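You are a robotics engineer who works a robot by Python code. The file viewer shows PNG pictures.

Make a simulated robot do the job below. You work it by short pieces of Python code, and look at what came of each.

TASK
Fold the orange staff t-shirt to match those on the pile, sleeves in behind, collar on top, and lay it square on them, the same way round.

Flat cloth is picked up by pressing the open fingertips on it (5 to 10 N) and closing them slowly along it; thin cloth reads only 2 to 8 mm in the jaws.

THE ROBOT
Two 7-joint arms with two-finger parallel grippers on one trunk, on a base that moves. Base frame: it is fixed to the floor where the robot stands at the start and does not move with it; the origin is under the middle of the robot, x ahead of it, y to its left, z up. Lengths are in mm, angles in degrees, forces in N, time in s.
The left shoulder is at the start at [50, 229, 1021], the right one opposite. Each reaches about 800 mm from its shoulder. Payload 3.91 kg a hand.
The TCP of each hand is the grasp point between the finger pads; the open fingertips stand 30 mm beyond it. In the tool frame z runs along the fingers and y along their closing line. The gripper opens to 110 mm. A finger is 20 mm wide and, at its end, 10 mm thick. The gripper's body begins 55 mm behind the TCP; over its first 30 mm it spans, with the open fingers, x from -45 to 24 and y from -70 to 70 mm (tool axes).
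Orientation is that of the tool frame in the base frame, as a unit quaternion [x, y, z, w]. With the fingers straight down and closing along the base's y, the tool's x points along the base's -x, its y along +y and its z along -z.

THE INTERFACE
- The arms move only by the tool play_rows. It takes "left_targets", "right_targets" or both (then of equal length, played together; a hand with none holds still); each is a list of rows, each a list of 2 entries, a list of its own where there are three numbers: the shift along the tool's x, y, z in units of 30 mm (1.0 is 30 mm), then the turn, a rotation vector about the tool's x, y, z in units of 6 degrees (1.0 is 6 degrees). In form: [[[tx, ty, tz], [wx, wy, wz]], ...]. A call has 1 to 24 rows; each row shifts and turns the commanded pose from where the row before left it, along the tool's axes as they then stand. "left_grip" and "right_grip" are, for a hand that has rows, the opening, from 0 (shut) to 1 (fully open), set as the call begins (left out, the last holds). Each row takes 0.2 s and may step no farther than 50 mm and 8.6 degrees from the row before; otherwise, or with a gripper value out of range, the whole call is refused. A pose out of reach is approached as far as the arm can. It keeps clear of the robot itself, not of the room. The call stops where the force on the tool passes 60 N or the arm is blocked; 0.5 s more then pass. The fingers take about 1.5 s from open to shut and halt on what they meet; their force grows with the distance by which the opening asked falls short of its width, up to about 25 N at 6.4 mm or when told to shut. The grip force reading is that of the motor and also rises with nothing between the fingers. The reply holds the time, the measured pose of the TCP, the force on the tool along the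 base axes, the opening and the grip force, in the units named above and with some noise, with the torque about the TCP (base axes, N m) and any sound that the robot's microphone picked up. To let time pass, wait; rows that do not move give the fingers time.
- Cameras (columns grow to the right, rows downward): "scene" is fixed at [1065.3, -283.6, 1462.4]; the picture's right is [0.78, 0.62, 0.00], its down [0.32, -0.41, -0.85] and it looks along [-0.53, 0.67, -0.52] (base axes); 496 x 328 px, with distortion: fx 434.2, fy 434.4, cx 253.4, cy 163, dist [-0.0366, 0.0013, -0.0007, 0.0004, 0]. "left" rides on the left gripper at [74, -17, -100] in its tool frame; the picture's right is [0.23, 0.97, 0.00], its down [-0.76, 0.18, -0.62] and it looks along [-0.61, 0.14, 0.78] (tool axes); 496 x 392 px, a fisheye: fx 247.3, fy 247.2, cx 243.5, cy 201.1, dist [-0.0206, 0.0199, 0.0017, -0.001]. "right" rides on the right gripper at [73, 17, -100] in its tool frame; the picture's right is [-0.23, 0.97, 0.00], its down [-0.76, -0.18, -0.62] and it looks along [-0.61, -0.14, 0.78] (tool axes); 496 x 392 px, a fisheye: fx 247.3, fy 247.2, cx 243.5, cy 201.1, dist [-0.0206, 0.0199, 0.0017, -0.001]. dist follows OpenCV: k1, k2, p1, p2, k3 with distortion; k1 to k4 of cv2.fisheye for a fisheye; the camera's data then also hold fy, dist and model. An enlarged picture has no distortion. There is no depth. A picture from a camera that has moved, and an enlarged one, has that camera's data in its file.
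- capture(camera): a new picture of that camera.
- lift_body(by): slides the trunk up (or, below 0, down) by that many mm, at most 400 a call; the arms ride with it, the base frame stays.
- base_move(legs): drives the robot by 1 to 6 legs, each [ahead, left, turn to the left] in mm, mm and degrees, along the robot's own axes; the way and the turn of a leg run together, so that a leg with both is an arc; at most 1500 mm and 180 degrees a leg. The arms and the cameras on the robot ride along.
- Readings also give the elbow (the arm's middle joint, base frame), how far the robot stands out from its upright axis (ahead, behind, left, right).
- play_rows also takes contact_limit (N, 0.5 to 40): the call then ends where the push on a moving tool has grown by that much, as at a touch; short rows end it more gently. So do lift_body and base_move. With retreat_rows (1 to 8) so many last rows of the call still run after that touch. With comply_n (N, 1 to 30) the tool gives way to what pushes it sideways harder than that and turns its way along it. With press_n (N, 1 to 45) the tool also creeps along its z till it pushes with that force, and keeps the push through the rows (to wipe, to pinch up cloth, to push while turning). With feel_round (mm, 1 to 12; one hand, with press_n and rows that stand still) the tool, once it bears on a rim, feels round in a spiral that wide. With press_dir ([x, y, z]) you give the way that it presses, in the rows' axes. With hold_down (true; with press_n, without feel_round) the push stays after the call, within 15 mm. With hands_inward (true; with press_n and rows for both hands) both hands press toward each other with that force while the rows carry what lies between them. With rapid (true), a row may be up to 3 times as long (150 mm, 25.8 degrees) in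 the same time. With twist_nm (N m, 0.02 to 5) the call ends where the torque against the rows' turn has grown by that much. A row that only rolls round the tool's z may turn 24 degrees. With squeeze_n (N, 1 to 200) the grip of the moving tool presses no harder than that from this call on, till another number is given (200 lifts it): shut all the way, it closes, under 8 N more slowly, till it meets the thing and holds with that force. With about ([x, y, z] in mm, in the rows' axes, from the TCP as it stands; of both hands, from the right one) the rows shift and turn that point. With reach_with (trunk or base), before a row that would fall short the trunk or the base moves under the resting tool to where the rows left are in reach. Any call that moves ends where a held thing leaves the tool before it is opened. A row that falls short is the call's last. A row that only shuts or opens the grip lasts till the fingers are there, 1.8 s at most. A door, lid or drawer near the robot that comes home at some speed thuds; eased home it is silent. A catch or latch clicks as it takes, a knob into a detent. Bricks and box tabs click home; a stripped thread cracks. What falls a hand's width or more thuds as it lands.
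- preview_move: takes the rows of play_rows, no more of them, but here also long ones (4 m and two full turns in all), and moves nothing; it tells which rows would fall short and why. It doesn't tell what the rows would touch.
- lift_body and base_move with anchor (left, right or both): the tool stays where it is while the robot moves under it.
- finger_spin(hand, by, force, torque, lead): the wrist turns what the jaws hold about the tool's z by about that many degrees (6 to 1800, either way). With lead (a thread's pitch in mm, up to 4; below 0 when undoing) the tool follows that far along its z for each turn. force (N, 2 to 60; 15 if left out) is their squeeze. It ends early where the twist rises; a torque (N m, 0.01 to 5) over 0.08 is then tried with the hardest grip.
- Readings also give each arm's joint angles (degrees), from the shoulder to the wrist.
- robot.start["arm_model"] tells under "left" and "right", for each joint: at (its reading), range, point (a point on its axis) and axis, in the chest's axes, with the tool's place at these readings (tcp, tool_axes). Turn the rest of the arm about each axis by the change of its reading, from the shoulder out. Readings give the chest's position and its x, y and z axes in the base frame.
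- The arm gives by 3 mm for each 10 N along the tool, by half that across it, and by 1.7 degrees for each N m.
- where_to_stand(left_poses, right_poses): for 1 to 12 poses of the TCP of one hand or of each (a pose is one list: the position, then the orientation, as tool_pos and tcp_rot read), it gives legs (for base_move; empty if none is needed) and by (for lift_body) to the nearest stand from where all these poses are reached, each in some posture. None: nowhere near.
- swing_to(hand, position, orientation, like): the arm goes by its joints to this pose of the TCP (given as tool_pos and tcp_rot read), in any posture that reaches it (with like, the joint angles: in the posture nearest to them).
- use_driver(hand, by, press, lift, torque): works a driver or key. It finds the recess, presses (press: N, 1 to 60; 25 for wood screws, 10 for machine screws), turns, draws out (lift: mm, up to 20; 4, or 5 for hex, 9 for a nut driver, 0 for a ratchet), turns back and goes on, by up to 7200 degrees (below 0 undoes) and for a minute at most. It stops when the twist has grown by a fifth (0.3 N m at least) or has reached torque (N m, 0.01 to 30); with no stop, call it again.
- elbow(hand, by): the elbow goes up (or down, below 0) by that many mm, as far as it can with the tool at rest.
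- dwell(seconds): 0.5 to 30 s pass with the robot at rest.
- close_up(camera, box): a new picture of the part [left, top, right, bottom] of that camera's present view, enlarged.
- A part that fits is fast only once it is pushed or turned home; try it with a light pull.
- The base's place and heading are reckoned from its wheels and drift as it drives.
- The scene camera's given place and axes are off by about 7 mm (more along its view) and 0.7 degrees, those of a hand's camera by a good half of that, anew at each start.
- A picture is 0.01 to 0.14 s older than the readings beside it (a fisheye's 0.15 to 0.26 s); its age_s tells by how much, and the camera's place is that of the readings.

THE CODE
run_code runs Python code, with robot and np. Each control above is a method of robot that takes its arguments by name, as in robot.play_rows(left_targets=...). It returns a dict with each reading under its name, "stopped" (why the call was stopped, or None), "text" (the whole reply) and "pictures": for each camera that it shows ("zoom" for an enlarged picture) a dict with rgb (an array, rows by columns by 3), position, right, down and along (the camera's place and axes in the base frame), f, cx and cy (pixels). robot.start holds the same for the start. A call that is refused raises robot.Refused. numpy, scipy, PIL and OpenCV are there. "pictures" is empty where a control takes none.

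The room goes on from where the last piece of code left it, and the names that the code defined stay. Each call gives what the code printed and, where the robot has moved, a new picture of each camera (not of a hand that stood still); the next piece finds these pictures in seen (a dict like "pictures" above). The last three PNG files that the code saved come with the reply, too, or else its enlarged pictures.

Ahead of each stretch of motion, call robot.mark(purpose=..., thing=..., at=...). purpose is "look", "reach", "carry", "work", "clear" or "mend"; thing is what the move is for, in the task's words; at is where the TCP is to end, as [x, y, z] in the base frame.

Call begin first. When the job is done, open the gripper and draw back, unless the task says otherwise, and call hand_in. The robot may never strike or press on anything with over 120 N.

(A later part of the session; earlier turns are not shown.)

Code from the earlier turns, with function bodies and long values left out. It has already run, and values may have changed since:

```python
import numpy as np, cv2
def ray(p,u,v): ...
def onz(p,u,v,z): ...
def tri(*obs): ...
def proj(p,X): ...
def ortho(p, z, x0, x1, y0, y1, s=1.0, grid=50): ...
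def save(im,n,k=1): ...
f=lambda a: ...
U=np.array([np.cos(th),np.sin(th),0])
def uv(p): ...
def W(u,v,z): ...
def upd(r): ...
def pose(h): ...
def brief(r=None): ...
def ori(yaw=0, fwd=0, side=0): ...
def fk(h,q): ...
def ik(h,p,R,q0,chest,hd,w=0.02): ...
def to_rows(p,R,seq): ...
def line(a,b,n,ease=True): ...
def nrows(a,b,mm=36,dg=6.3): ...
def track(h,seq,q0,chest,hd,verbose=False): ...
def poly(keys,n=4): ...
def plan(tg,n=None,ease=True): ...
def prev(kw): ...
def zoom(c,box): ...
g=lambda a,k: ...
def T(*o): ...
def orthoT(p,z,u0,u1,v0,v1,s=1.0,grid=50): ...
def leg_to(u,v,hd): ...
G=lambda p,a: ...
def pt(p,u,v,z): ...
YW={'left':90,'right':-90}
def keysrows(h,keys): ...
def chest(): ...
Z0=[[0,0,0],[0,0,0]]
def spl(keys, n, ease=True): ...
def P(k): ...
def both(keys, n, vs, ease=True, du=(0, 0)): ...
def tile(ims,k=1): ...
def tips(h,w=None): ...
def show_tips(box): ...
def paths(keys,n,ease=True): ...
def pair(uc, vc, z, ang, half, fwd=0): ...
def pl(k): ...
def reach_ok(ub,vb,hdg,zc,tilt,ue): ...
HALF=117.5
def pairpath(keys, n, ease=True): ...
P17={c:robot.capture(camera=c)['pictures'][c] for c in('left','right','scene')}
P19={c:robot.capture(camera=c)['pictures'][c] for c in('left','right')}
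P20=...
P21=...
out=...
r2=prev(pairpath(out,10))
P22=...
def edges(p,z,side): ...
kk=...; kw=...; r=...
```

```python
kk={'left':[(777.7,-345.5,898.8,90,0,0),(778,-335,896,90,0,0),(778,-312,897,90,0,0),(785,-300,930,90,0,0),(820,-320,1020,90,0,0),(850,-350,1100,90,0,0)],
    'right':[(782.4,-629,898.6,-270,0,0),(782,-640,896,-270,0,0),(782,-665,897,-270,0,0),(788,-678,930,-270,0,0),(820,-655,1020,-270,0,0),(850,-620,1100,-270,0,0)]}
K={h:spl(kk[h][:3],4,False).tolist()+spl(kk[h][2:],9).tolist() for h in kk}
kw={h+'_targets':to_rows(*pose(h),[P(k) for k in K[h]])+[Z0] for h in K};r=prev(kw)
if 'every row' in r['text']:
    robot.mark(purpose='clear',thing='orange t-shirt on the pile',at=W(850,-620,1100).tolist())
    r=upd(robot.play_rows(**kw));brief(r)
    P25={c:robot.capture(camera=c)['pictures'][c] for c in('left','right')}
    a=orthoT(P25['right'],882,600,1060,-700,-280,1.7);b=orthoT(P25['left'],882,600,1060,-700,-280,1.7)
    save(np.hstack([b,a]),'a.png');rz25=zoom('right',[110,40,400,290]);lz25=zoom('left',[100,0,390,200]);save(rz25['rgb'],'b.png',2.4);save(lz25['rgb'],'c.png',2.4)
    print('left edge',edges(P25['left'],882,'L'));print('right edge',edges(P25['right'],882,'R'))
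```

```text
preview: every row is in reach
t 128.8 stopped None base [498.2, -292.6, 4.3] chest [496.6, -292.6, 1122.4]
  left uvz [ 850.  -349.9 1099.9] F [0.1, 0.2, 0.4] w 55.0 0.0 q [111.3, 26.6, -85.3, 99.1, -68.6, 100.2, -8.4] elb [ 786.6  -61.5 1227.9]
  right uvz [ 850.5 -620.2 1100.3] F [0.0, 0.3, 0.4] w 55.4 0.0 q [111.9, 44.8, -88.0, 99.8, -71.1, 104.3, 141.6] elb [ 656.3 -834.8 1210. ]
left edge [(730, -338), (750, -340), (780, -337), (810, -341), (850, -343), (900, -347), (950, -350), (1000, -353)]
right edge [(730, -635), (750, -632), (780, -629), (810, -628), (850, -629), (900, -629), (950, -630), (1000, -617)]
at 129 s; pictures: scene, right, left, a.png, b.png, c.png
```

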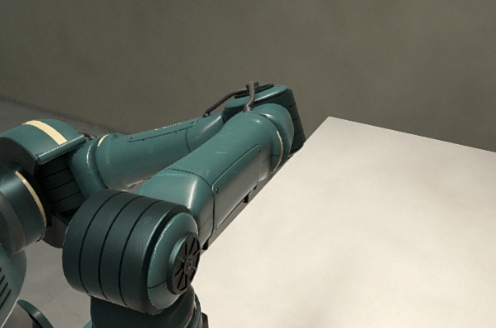

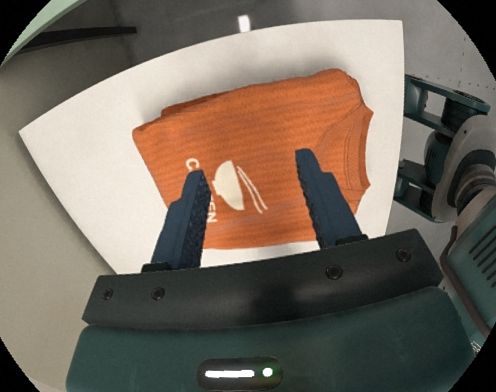

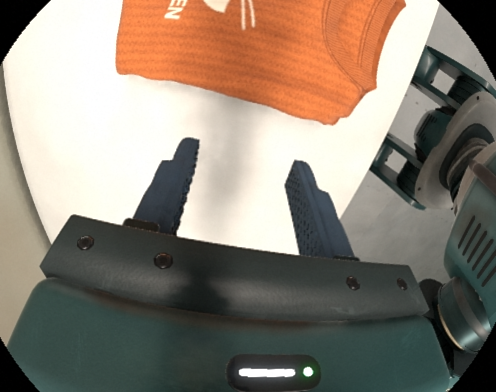

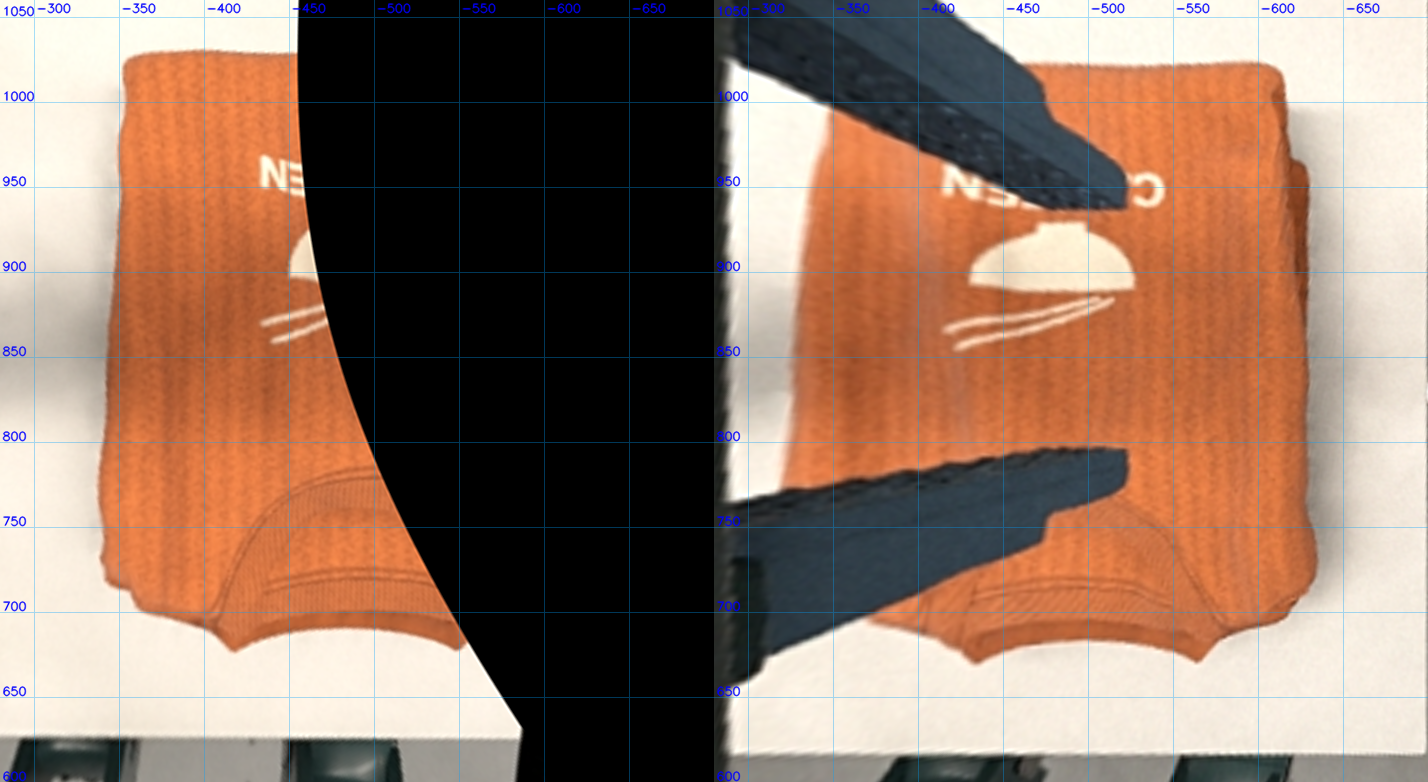

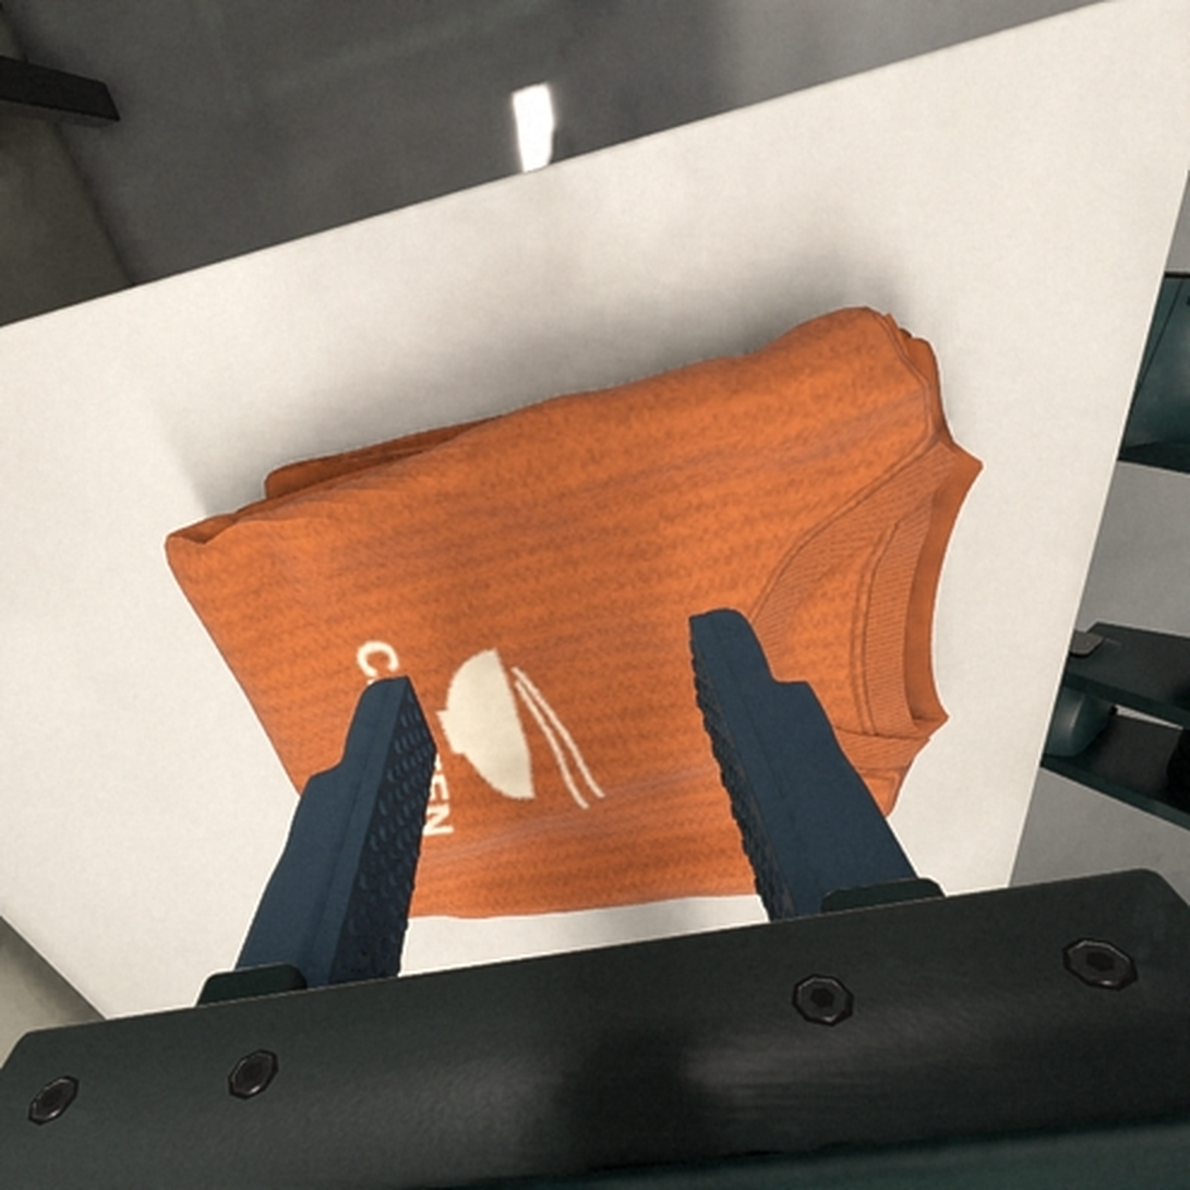

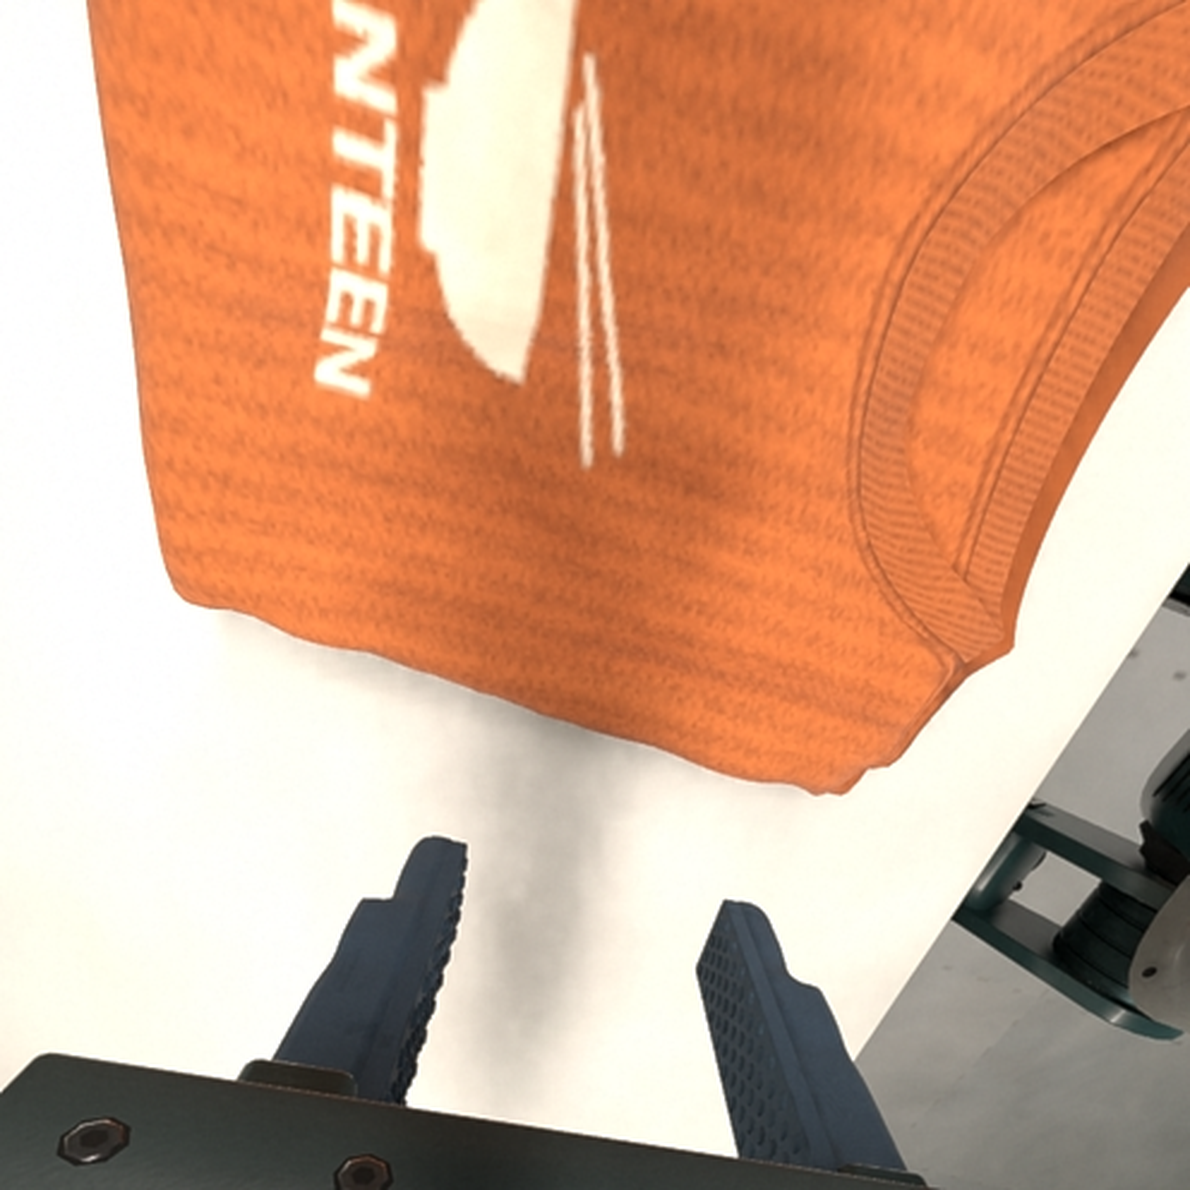

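```python
kk={'left':[(850,-350,1100,90,0,0),(980,-362,1030,90,7,0),(1062,-368,955,90,12,0),(1072,-368,904,90,12,0)],
    'right':[(850.5,-620,1100,-270,0,0),(980,-608,1030,-270,7,0),(1060,-603,955,-270,12,0),(1070,-603,904,-270,12,0)]}
kw=paths(kk,12);r=prev(kw)
if 'every row' in r['text']:
    robot.mark(purpose='reach',thing='orange t-shirt, fold edge that overhangs the pile',at=W(1070,-603,904).tolist())
    r=upd(robot.play_rows(**kw));brief(r)
    P26={c:robot.capture(camera=c)['pictures'][c] for c in('left','right')}
    kk={'left':[(1072,-368,904,90,12,0),(1042,-368,904,90,12,0)],'right':[(1070,-603,904,-270,12,0),(1040,-603,904,-270,12,0)]}
    kw=paths(kk,6,ease=False)
    for h in kw: kw[h]=kw[h]+[Z0]
    robot.mark(purpose='work',thing='orange t-shirt, square it on the pile',at=W(1040,-603,904).tolist())
    r=upd(robot.play_rows(**kw,contact_limit=4));brief(r)
    P27={c:robot.capture(camera=c)['pictures'][c] for c in('left','right')}
    save(np.vstack([tile([P26['left']['rgb'],P26['right']['rgb']]),tile([P27['left']['rgb'],P27['right']['rgb']])]),'a.png',1.4)
    save(zoom('right',[200,40,480,270])['rgb'],'b.png',2.2)
```

```text
preview: every row is in reach
t 131.6 stopped None base [498.3, -292.6, 4.4] chest [496.6, -292.6, 1122.6]
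  left uvz [1071.5 -368.   903.5] F [0.2, -0.1, -0.3] w 55.0 0.1 q [90.3, 8.8, -98.6, 51.8, -93.9, 76.0, -39.7] elb [ 819.9 -158.  1121.1]
  right uvz [1070.  -603.   903.9] F [-0.5, 0.2, 0.2] w 55.4 0.0 q [88.7, 18.0, -94.9, 50.1, -92.9, 74.4, 117.1] elb [ 753.8 -717.2 1114. ]
t 133.3 stopped None base [498.3, -292.5, 4.4] chest [496.8, -292.6, 1121.0]
  left uvz [1042.9 -368.   903.7] F [0.5, 0.1, -0.2] w 55.0 0.1 q [91.5, 13.8, -99.2, 64.3, -95.3, 75.9, -31.9] elb [ 819.9 -131.5 1126.1]
  right uvz [1040.  -602.8  903.5] F [0.3, 0.2, 0.5] w 55.4 0.1 q [90.9, 24.5, -98.2, 64.1, -92.9, 73.2, 124.8] elb [ 740.  -749.4 1122.9]
at 133 s; pictures: scene, right, left, a.png, b.png
```

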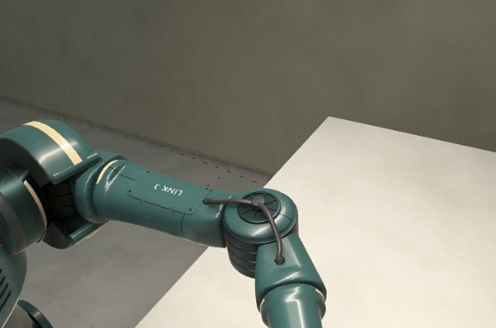

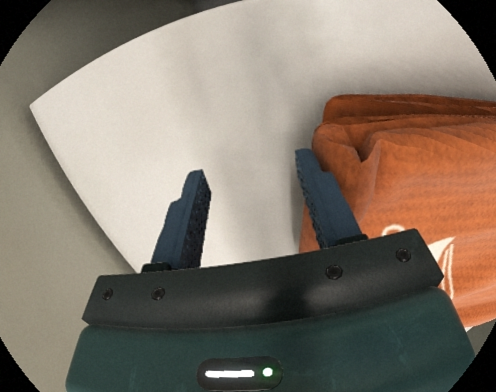

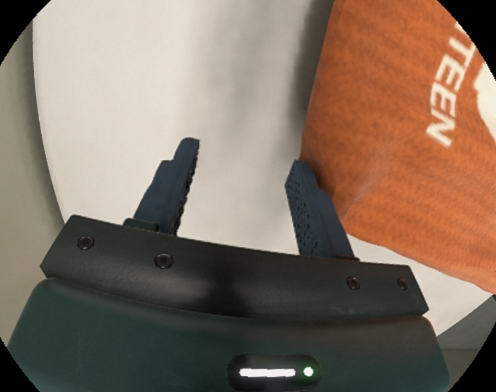

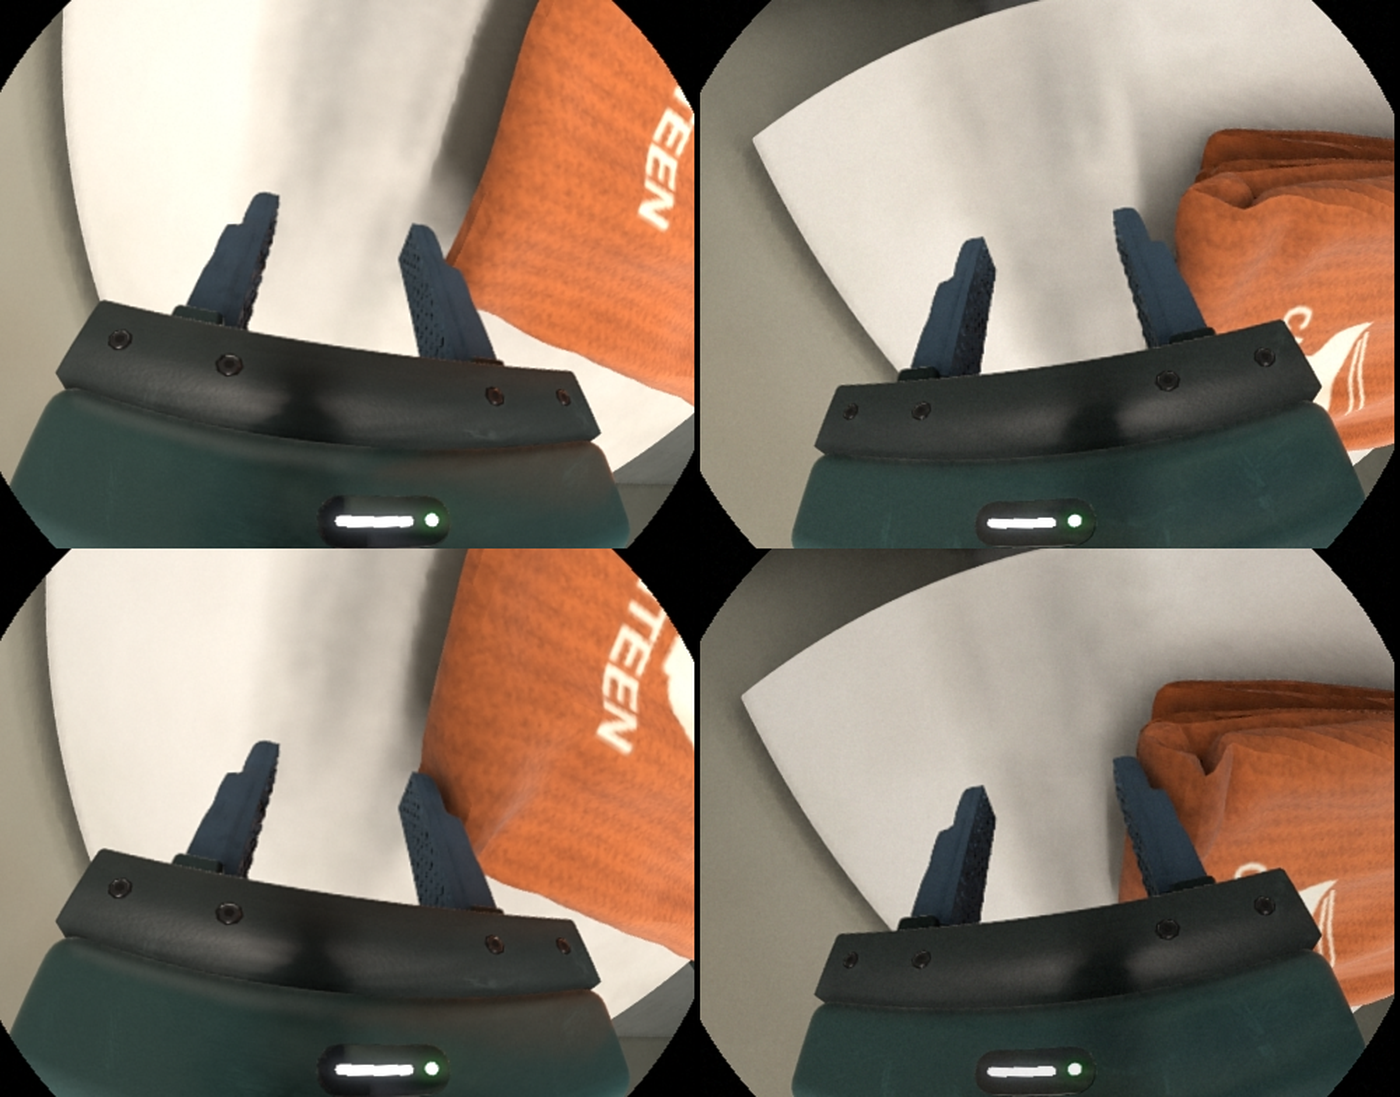

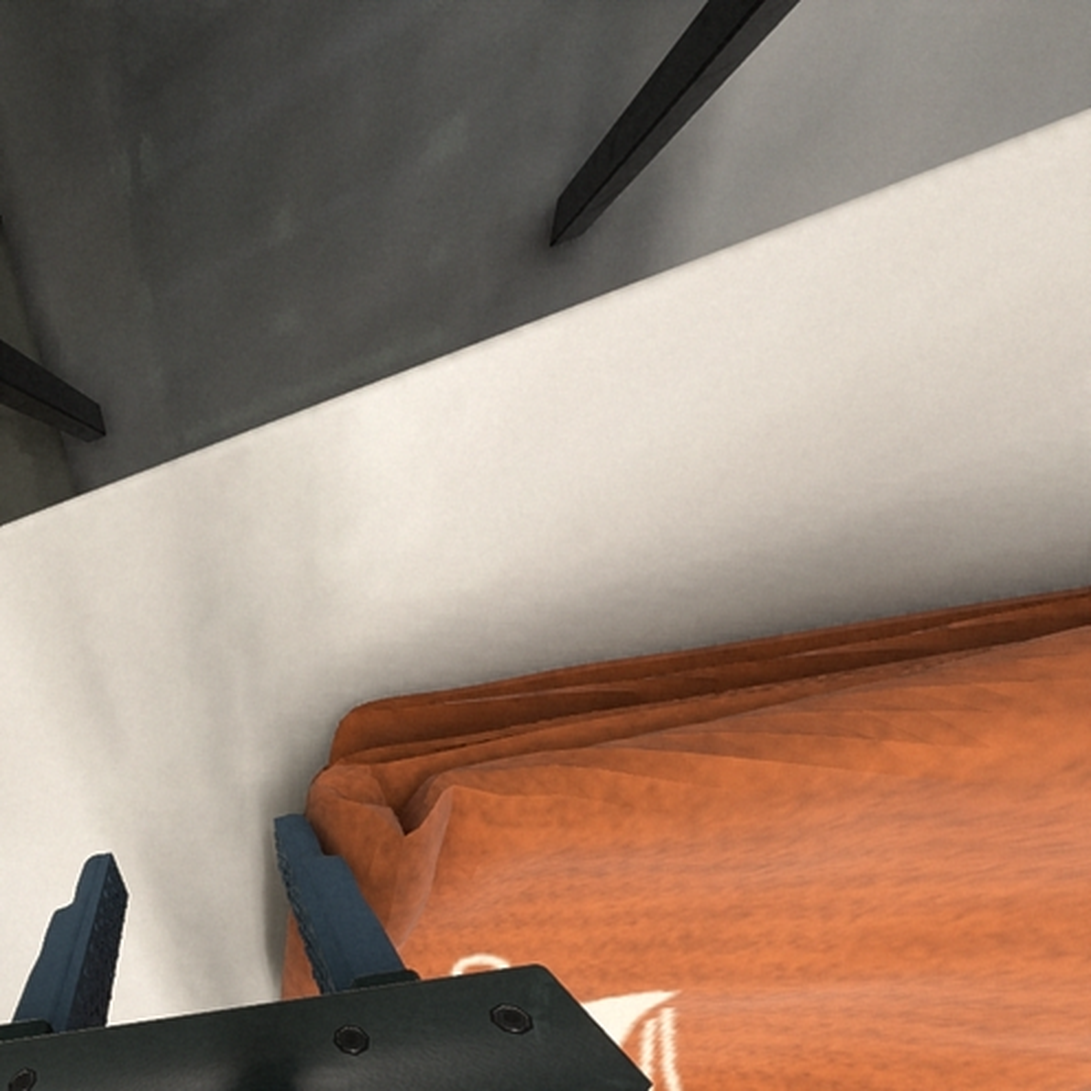

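```python
save(np.vstack([tile([orthoT(p[c],890,840,1080,v0,v1,2.2,20) for c,v0,v1 in(('left',-500,-320),('right',-650,-430))]) for p in(P26,P27)]),'a.png')
```

```text
at 133 s; pictures: a.png
```

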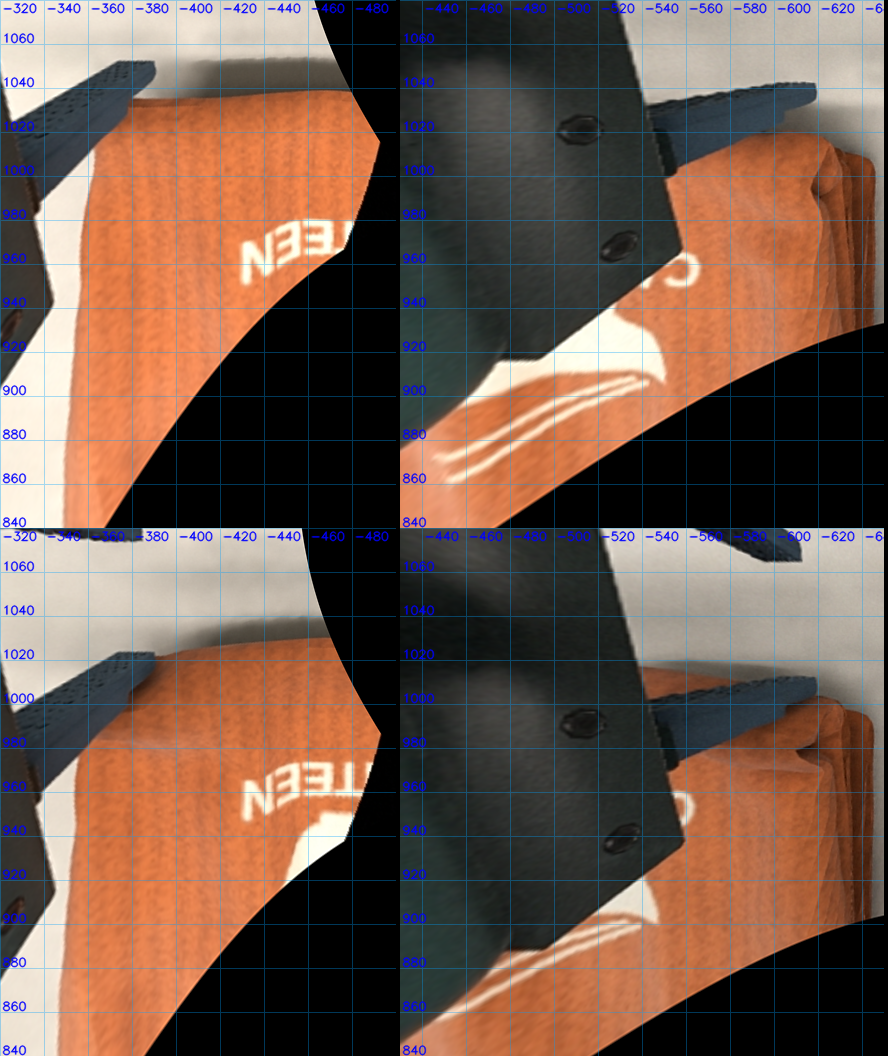

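```python
kk={'left':[(1043,-368,904,90,12,0),(1064,-368,908,90,12,0),(1068,-368,950,90,10,0),(980,-372,1070,90,5,0),(840,-378,1140,90,0,0)],
    'right':[(1040,-603,904,-270,12,0),(1062,-603,908,-270,12,0),(1066,-603,950,-270,10,0),(980,-608,1070,-270,5,0),(840,-615,1140,-270,0,0)]}
K={h:spl(kk[h][:3],5,False).tolist()+spl(kk[h][2:],10).tolist() for h in kk}
kw={h+'_targets':to_rows(*pose(h),[P(k) for k in K[h]])+[Z0] for h in K};r=prev(kw)
if 'every row' in r['text']:
    robot.mark(purpose='clear',thing='orange t-shirt on the pile',at=W(840,-615,1140).tolist())
    a={h:v[:5] for h,v in kw.items()};r=upd(robot.play_rows(**a))
    b={h:v[5:] for h,v in kw.items()};r=upd(robot.play_rows(**b,left_grip=1,right_grip=1));brief(r)
    P28={c:robot.capture(camera=c)['pictures'][c] for c in('left','right')}
    a=orthoT(P28['right'],880,600,1060,-700,-280,1.7);b=orthoT(P28['left'],880,600,1060,-700,-280,1.7)
    save(np.hstack([b,a]),'a.png');save(zoom('right',[120,40,380,270])['rgb'],'b.png',2.4)
    print('left edge',edges(P28['left'],880,'L'));print('right edge',edges(P28['right'],880,'R'))
```

```text
preview: every row is in reach
t 137.4 stopped None base [498.3, -292.5, 4.4] chest [496.7, -292.6, 1121.9]
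  left uvz [ 840.4 -376.4 1141. ] F [0.3, -0.1, 0.4] w 110.0 0.1 q [118.0, 21.0, -86.6, 92.7, -62.6, 101.3, -8.9] elb [ 779.5  -89.9 1261.9]
  right uvz [ 839.7 -615.3 1140.4] F [-0.4, 0.3, 0.2] w 110.0 0.1 q [122.4, 43.3, -94.6, 97.8, -64.0, 104.2, 141.2] elb [ 643.5 -827.3 1248.9]
left edge [(730, -338), (750, -338), (780, -336), (810, -341), (850, -342), (900, -345), (950, -349), (1000, -353)]
right edge [(730, -635), (750, -631), (780, -629), (810, -628), (850, -630), (900, -627), (950, -628), (1000, -619)]
at 137 s; pictures: scene, right, left, a.png, b.png
```

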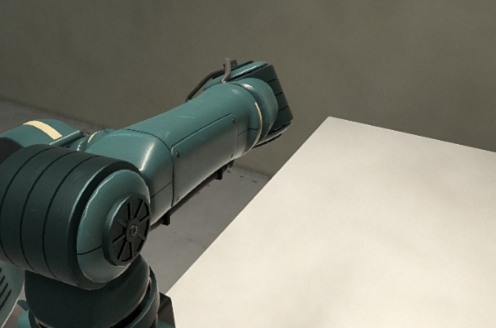

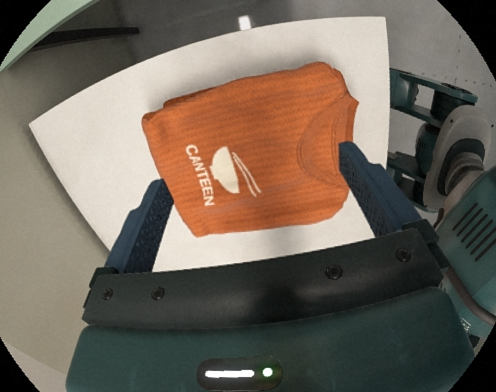

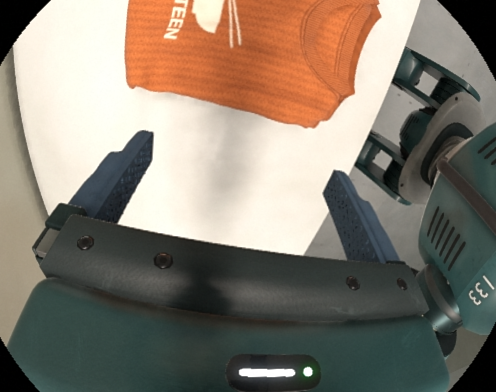

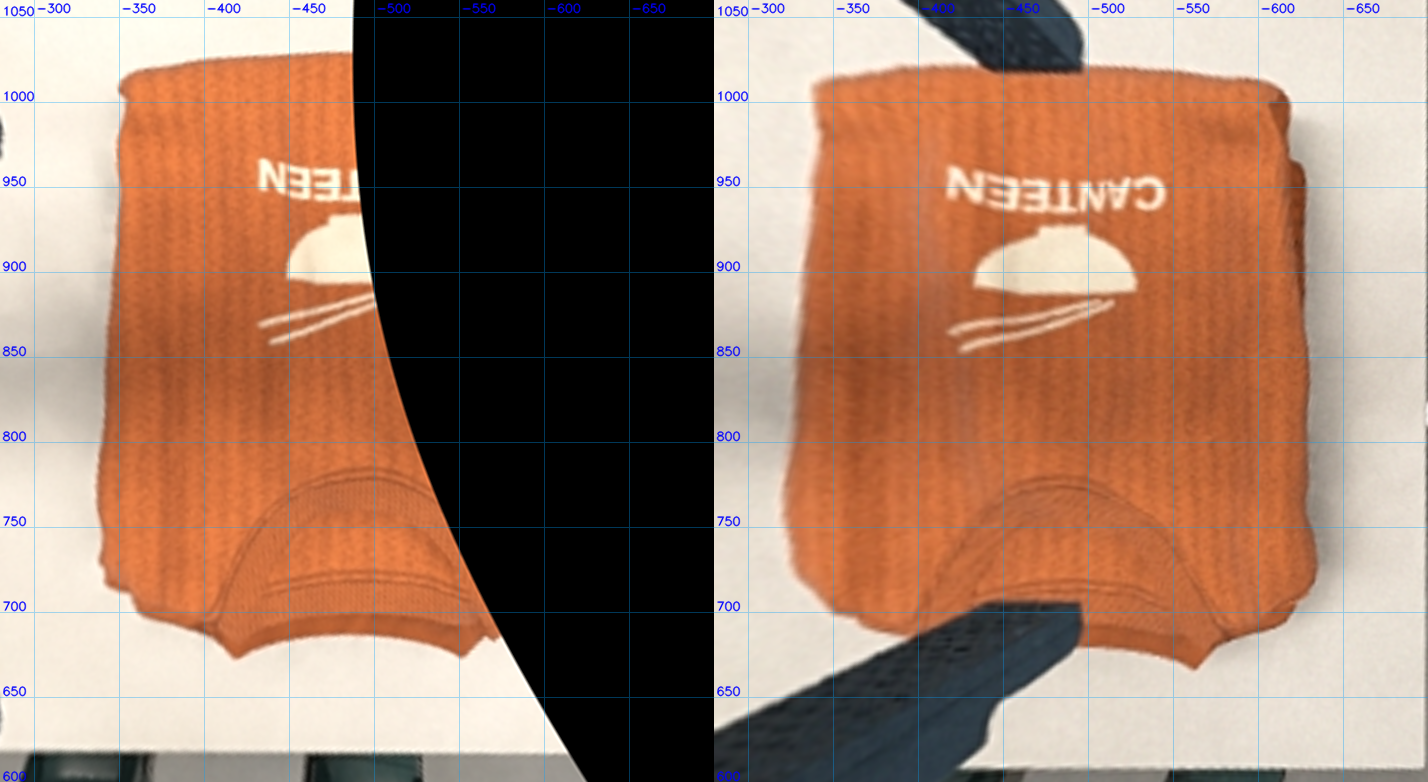

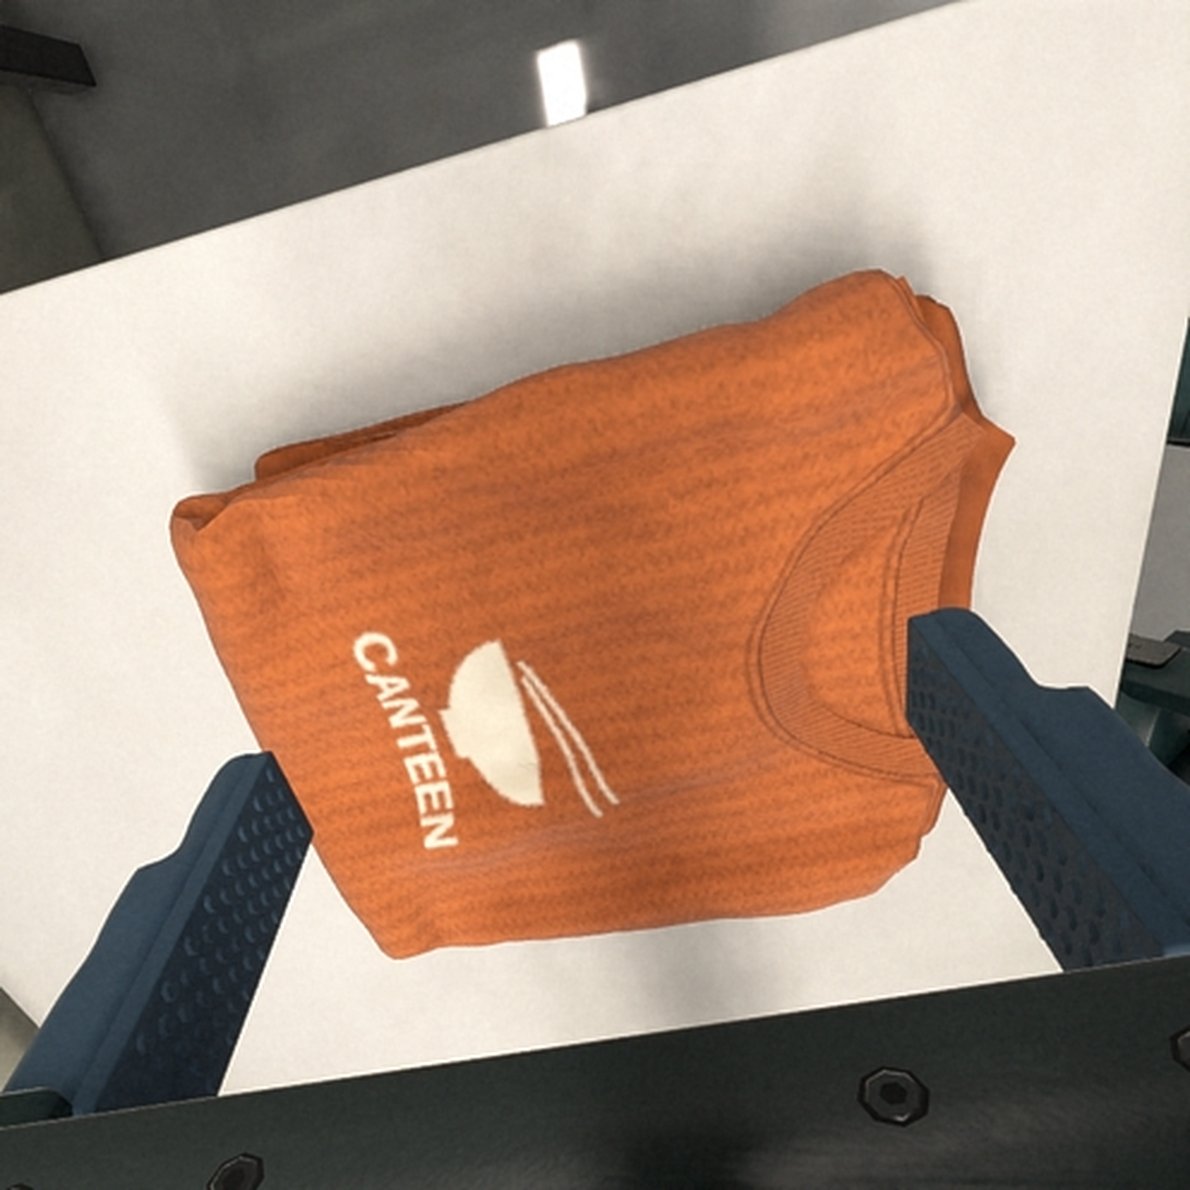

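```python
kk={'left':[(840,-376,1141,90,0,0),(790,-392,1020,90,0,0),(766,-398,935,90,0,0),(764,-398,909,90,0,0)],
    'right':[(840,-615,1140,-270,0,0),(790,-590,1020,-270,0,0),(766,-579,935,-270,0,0),(764,-579,909,-270,0,0)]}
kw=paths(kk,10);r=prev(kw)
if 'every row' in r['text']:
    robot.mark(purpose='reach',thing='orange t-shirt, beside the collar',at=W(764,-579,900).tolist())
    r=upd(robot.play_rows(**kw,left_grip=0.36,right_grip=0.36));brief(r)
    robot.mark(purpose='work',thing='orange t-shirt, slide it square on the pile',at=W(742,-579,900).tolist())
    r=upd(robot.play_rows(left_targets=[Z0]*6,right_targets=[Z0]*6,press_n=3));brief(r)
    P29={c:robot.capture(camera=c)['pictures'][c] for c in('left','right')}
```

```text
preview: every row is in reach
t 139.9 stopped None base [498.2, -292.6, 4.4] chest [496.5, -292.6, 1122.2]
  left uvz [ 763.9 -397.5  908.5] F [0.1, 0.0, 0.2] w 39.4 0.1 q [99.4, 17.7, -103.5, 116.8, -86.4, 76.7, 13.5] elb [ 813.4 -109.5 1166.9]
  right uvz [ 763.7 -577.7  908.4] F [-0.3, 0.2, 0.3] w 39.4 0.0 q [101.4, 48.6, -107.8, 127.7, -89.3, 78.2, 161.5] elb [ 654.7 -850.8 1160.1]
t 141.5 stopped None base [498.2, -292.6, 4.4] chest [496.6, -292.7, 1122.1]
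  left uvz [ 764.1 -397.6  903.4] F [0.4, 0.1, 0.4] w 39.4 0.0 q [98.9, 17.6, -104.0, 116.7, -87.1, 76.3, 13.7] elb [ 814.4 -110.5 1163.9]
  right uvz [ 764.1 -578.2  903.3] F [-0.1, 0.2, 0.5] w 39.4 0.0 q [100.8, 48.6, -108.1, 127.6, -90.2, 77.8, 161.6] elb [ 654.2 -850.8 1156.9]
at 141 s; pictures: scene, right, left
```

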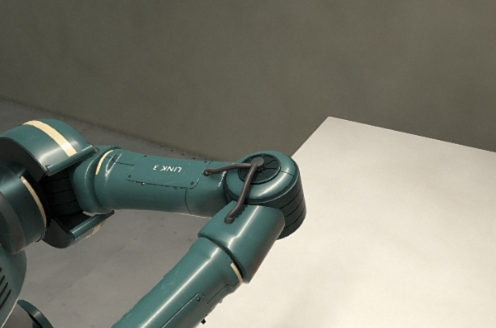

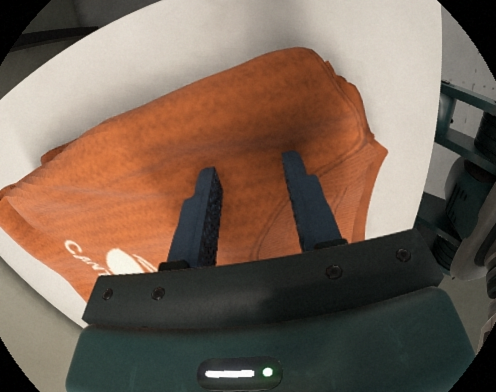

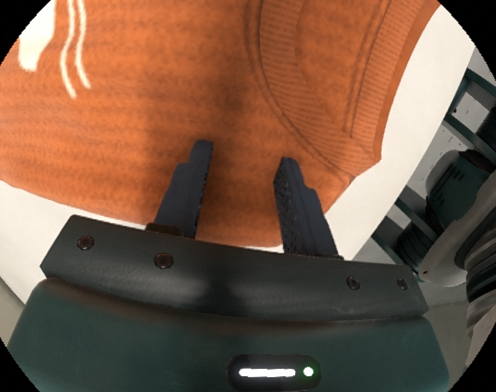

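```python
r=upd(robot.play_rows(left_targets=[[[0,0,0.05],[0,0,0]]]*2+[Z0]*5,right_targets=[[[0,0,0.05],[0,0,0]]]*2+[Z0]*5,press_n=3.5));brief(r)
P29={c:robot.capture(camera=c)['pictures'][c] for c in('left','right')}
if min(r['left_force'][2],r['right_force'][2])>2:
    kw={}
    for h in YW:
        p,R=pose(h);kw[h+'_targets']=to_rows(p,R,line((p,R),(p-21*U,R),6))+[Z0]
    r=upd(robot.play_rows(**kw,press_n=3));brief(r)
    P30={c:robot.capture(camera=c)['pictures'][c] for c in('left','right')}
    save(np.vstack([tile([orthoT(p[c],872,620,1060,v0,v1,1.3,20) for c,v0,v1 in(('left',-560,-300),('right',-680,-420))]) for p in(P29,P30)]),'a.png')
```

```text
t 143.0 stopped None base [498.3, -292.6, 4.4] chest [496.4, -292.6, 1122.2]
  left uvz [ 764.  -397.5  897.6] F [0.2, 0.5, 3.0] w 39.4 0.1 q [98.3, 17.4, -104.5, 116.6, -88.0, 75.9, 13.9] elb [ 815.1 -111.6 1161. ]
  right uvz [ 763.9 -578.1  897.5] F [0.1, -0.1, 2.6] w 39.4 0.4 q [100.0, 48.5, -108.5, 127.5, -91.2, 77.2, 161.8] elb [ 655.5 -851.2 1154. ]
t 144.6 stopped None base [498.3, -292.5, 4.4] chest [496.6, -292.5, 1122.2]
  left uvz [ 744.1 -397.8  897.4] F [2.3, 0.6, 3.1] w 39.8 0.5 q [98.4, 16.5, -104.4, 120.0, -88.9, 75.8, 18.3] elb [ 815.2 -115.7 1161. ]
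  right uvz [ 743.7 -578.   897. ] F [2.0, 0.6, 3.3] w 39.8 0.8 q [99.9, 50.1, -108.7, 131.9, -92.7, 77.4, 164.7] elb [ 649.3 -855.8 1153.1]
at 145 s; pictures: scene, right, left, a.png
```

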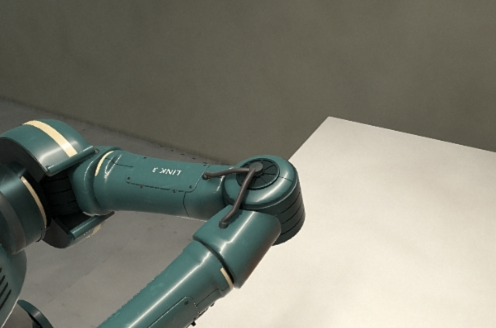

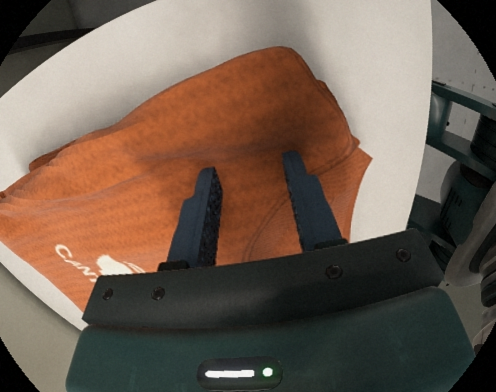

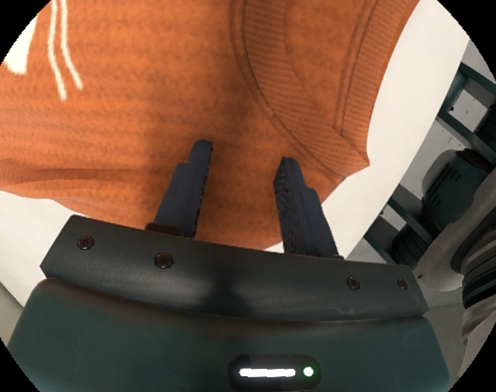

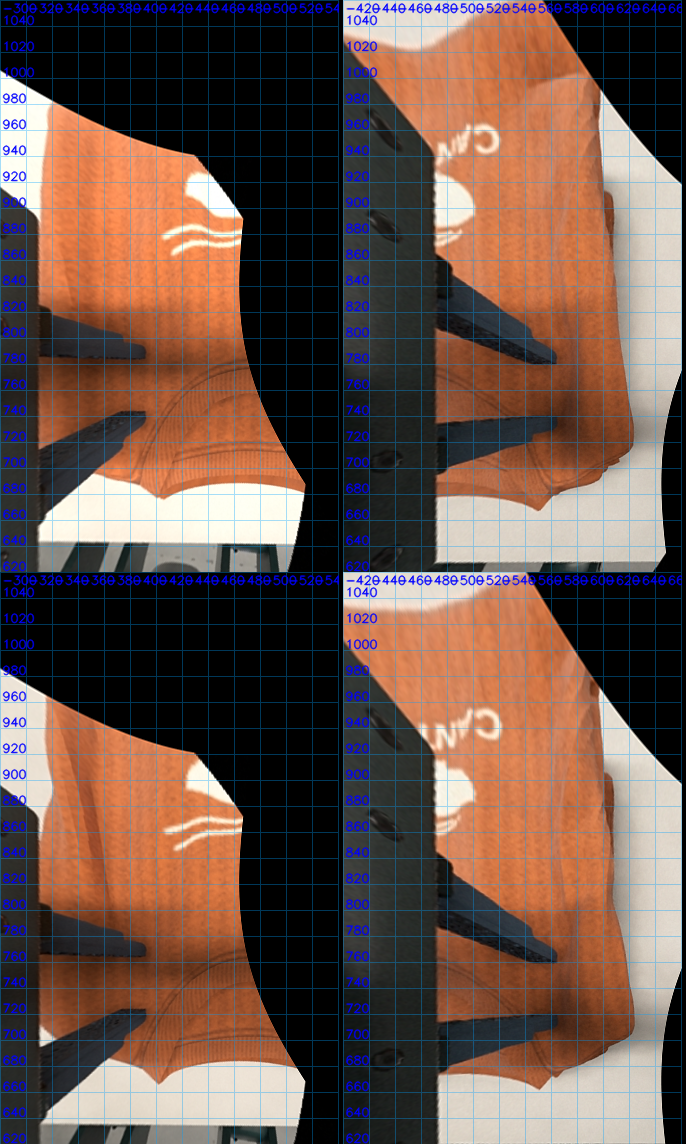

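```python
k1={'left':[(744,-398,897,90,0,0),(744,-398,950,90,0,0)],'right':[(744,-578,897,-270,0,0),(744,-578,950,-270,0,0)]}
k2={'left':[(744,-398,950,90,0,0),(765,-392,1040,90,0,0),(830,-376,1140,90,0,0)],'right':[(744,-578,950,-270,0,0),(765,-588,1040,-270,0,0),(830,-615,1140,-270,0,0)]}
K={h:spl(k1[h],3,False).tolist()+spl(k2[h],8).tolist() for h in k1}
kw={h+'_targets':to_rows(*pose(h),[P(k) for k in K[h]])+[Z0] for h in K};r=prev(kw)
if 'every row' in r['text']:
    robot.mark(purpose='clear',thing='orange t-shirt on the pile',at=W(830,-615,1140).tolist())
    r=upd(robot.play_rows(**{h:v[:3] for h,v in kw.items()}))
    r=upd(robot.play_rows(**{h:v[3:] for h,v in kw.items()},left_grip=1,right_grip=1));brief(r)
    P31={c:robot.capture(camera=c)['pictures'][c] for c in('left','right')}
    a=orthoT(P31['right'],880,600,1060,-700,-280,1.7);b=orthoT(P31['left'],880,600,1060,-700,-280,1.7)
    save(np.hstack([b,a]),'a.png');save(zoom('right',[110,40,370,270])['rgb'],'b.png',2.4)
    print('left edge',edges(P31['left'],880,'L'));print('right edge',edges(P31['right'],880,'R'))
```

```text
preview: every row is in reach
t 148.1 stopped None base [498.2, -292.6, 4.3] chest [496.5, -292.7, 1121.1]
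  left uvz [ 828.5 -376.1 1139.6] F [0.2, 0.1, -0.1] w 110.0 0.0 q [117.0, 21.2, -84.5, 95.0, -62.8, 102.2, -6.1] elb [ 780.9  -87.9 1257. ]
  right uvz [ 829.  -615.2 1139.8] F [0.3, 0.2, 0.1] w 109.6 0.1 q [124.7, 44.6, -96.5, 100.3, -62.3, 102.8, 141.8] elb [ 634.7 -831.8 1253. ]
left edge [(730, -334), (750, -332), (780, -334), (810, -338), (850, -343), (900, -349), (950, -349), (1000, -348)]
right edge [(730, -645), (750, -642), (780, -638), (810, -631), (850, -630), (900, -628), (950, -628), (1000, -619)]
at 148 s; pictures: scene, right, left, a.png, b.png
```

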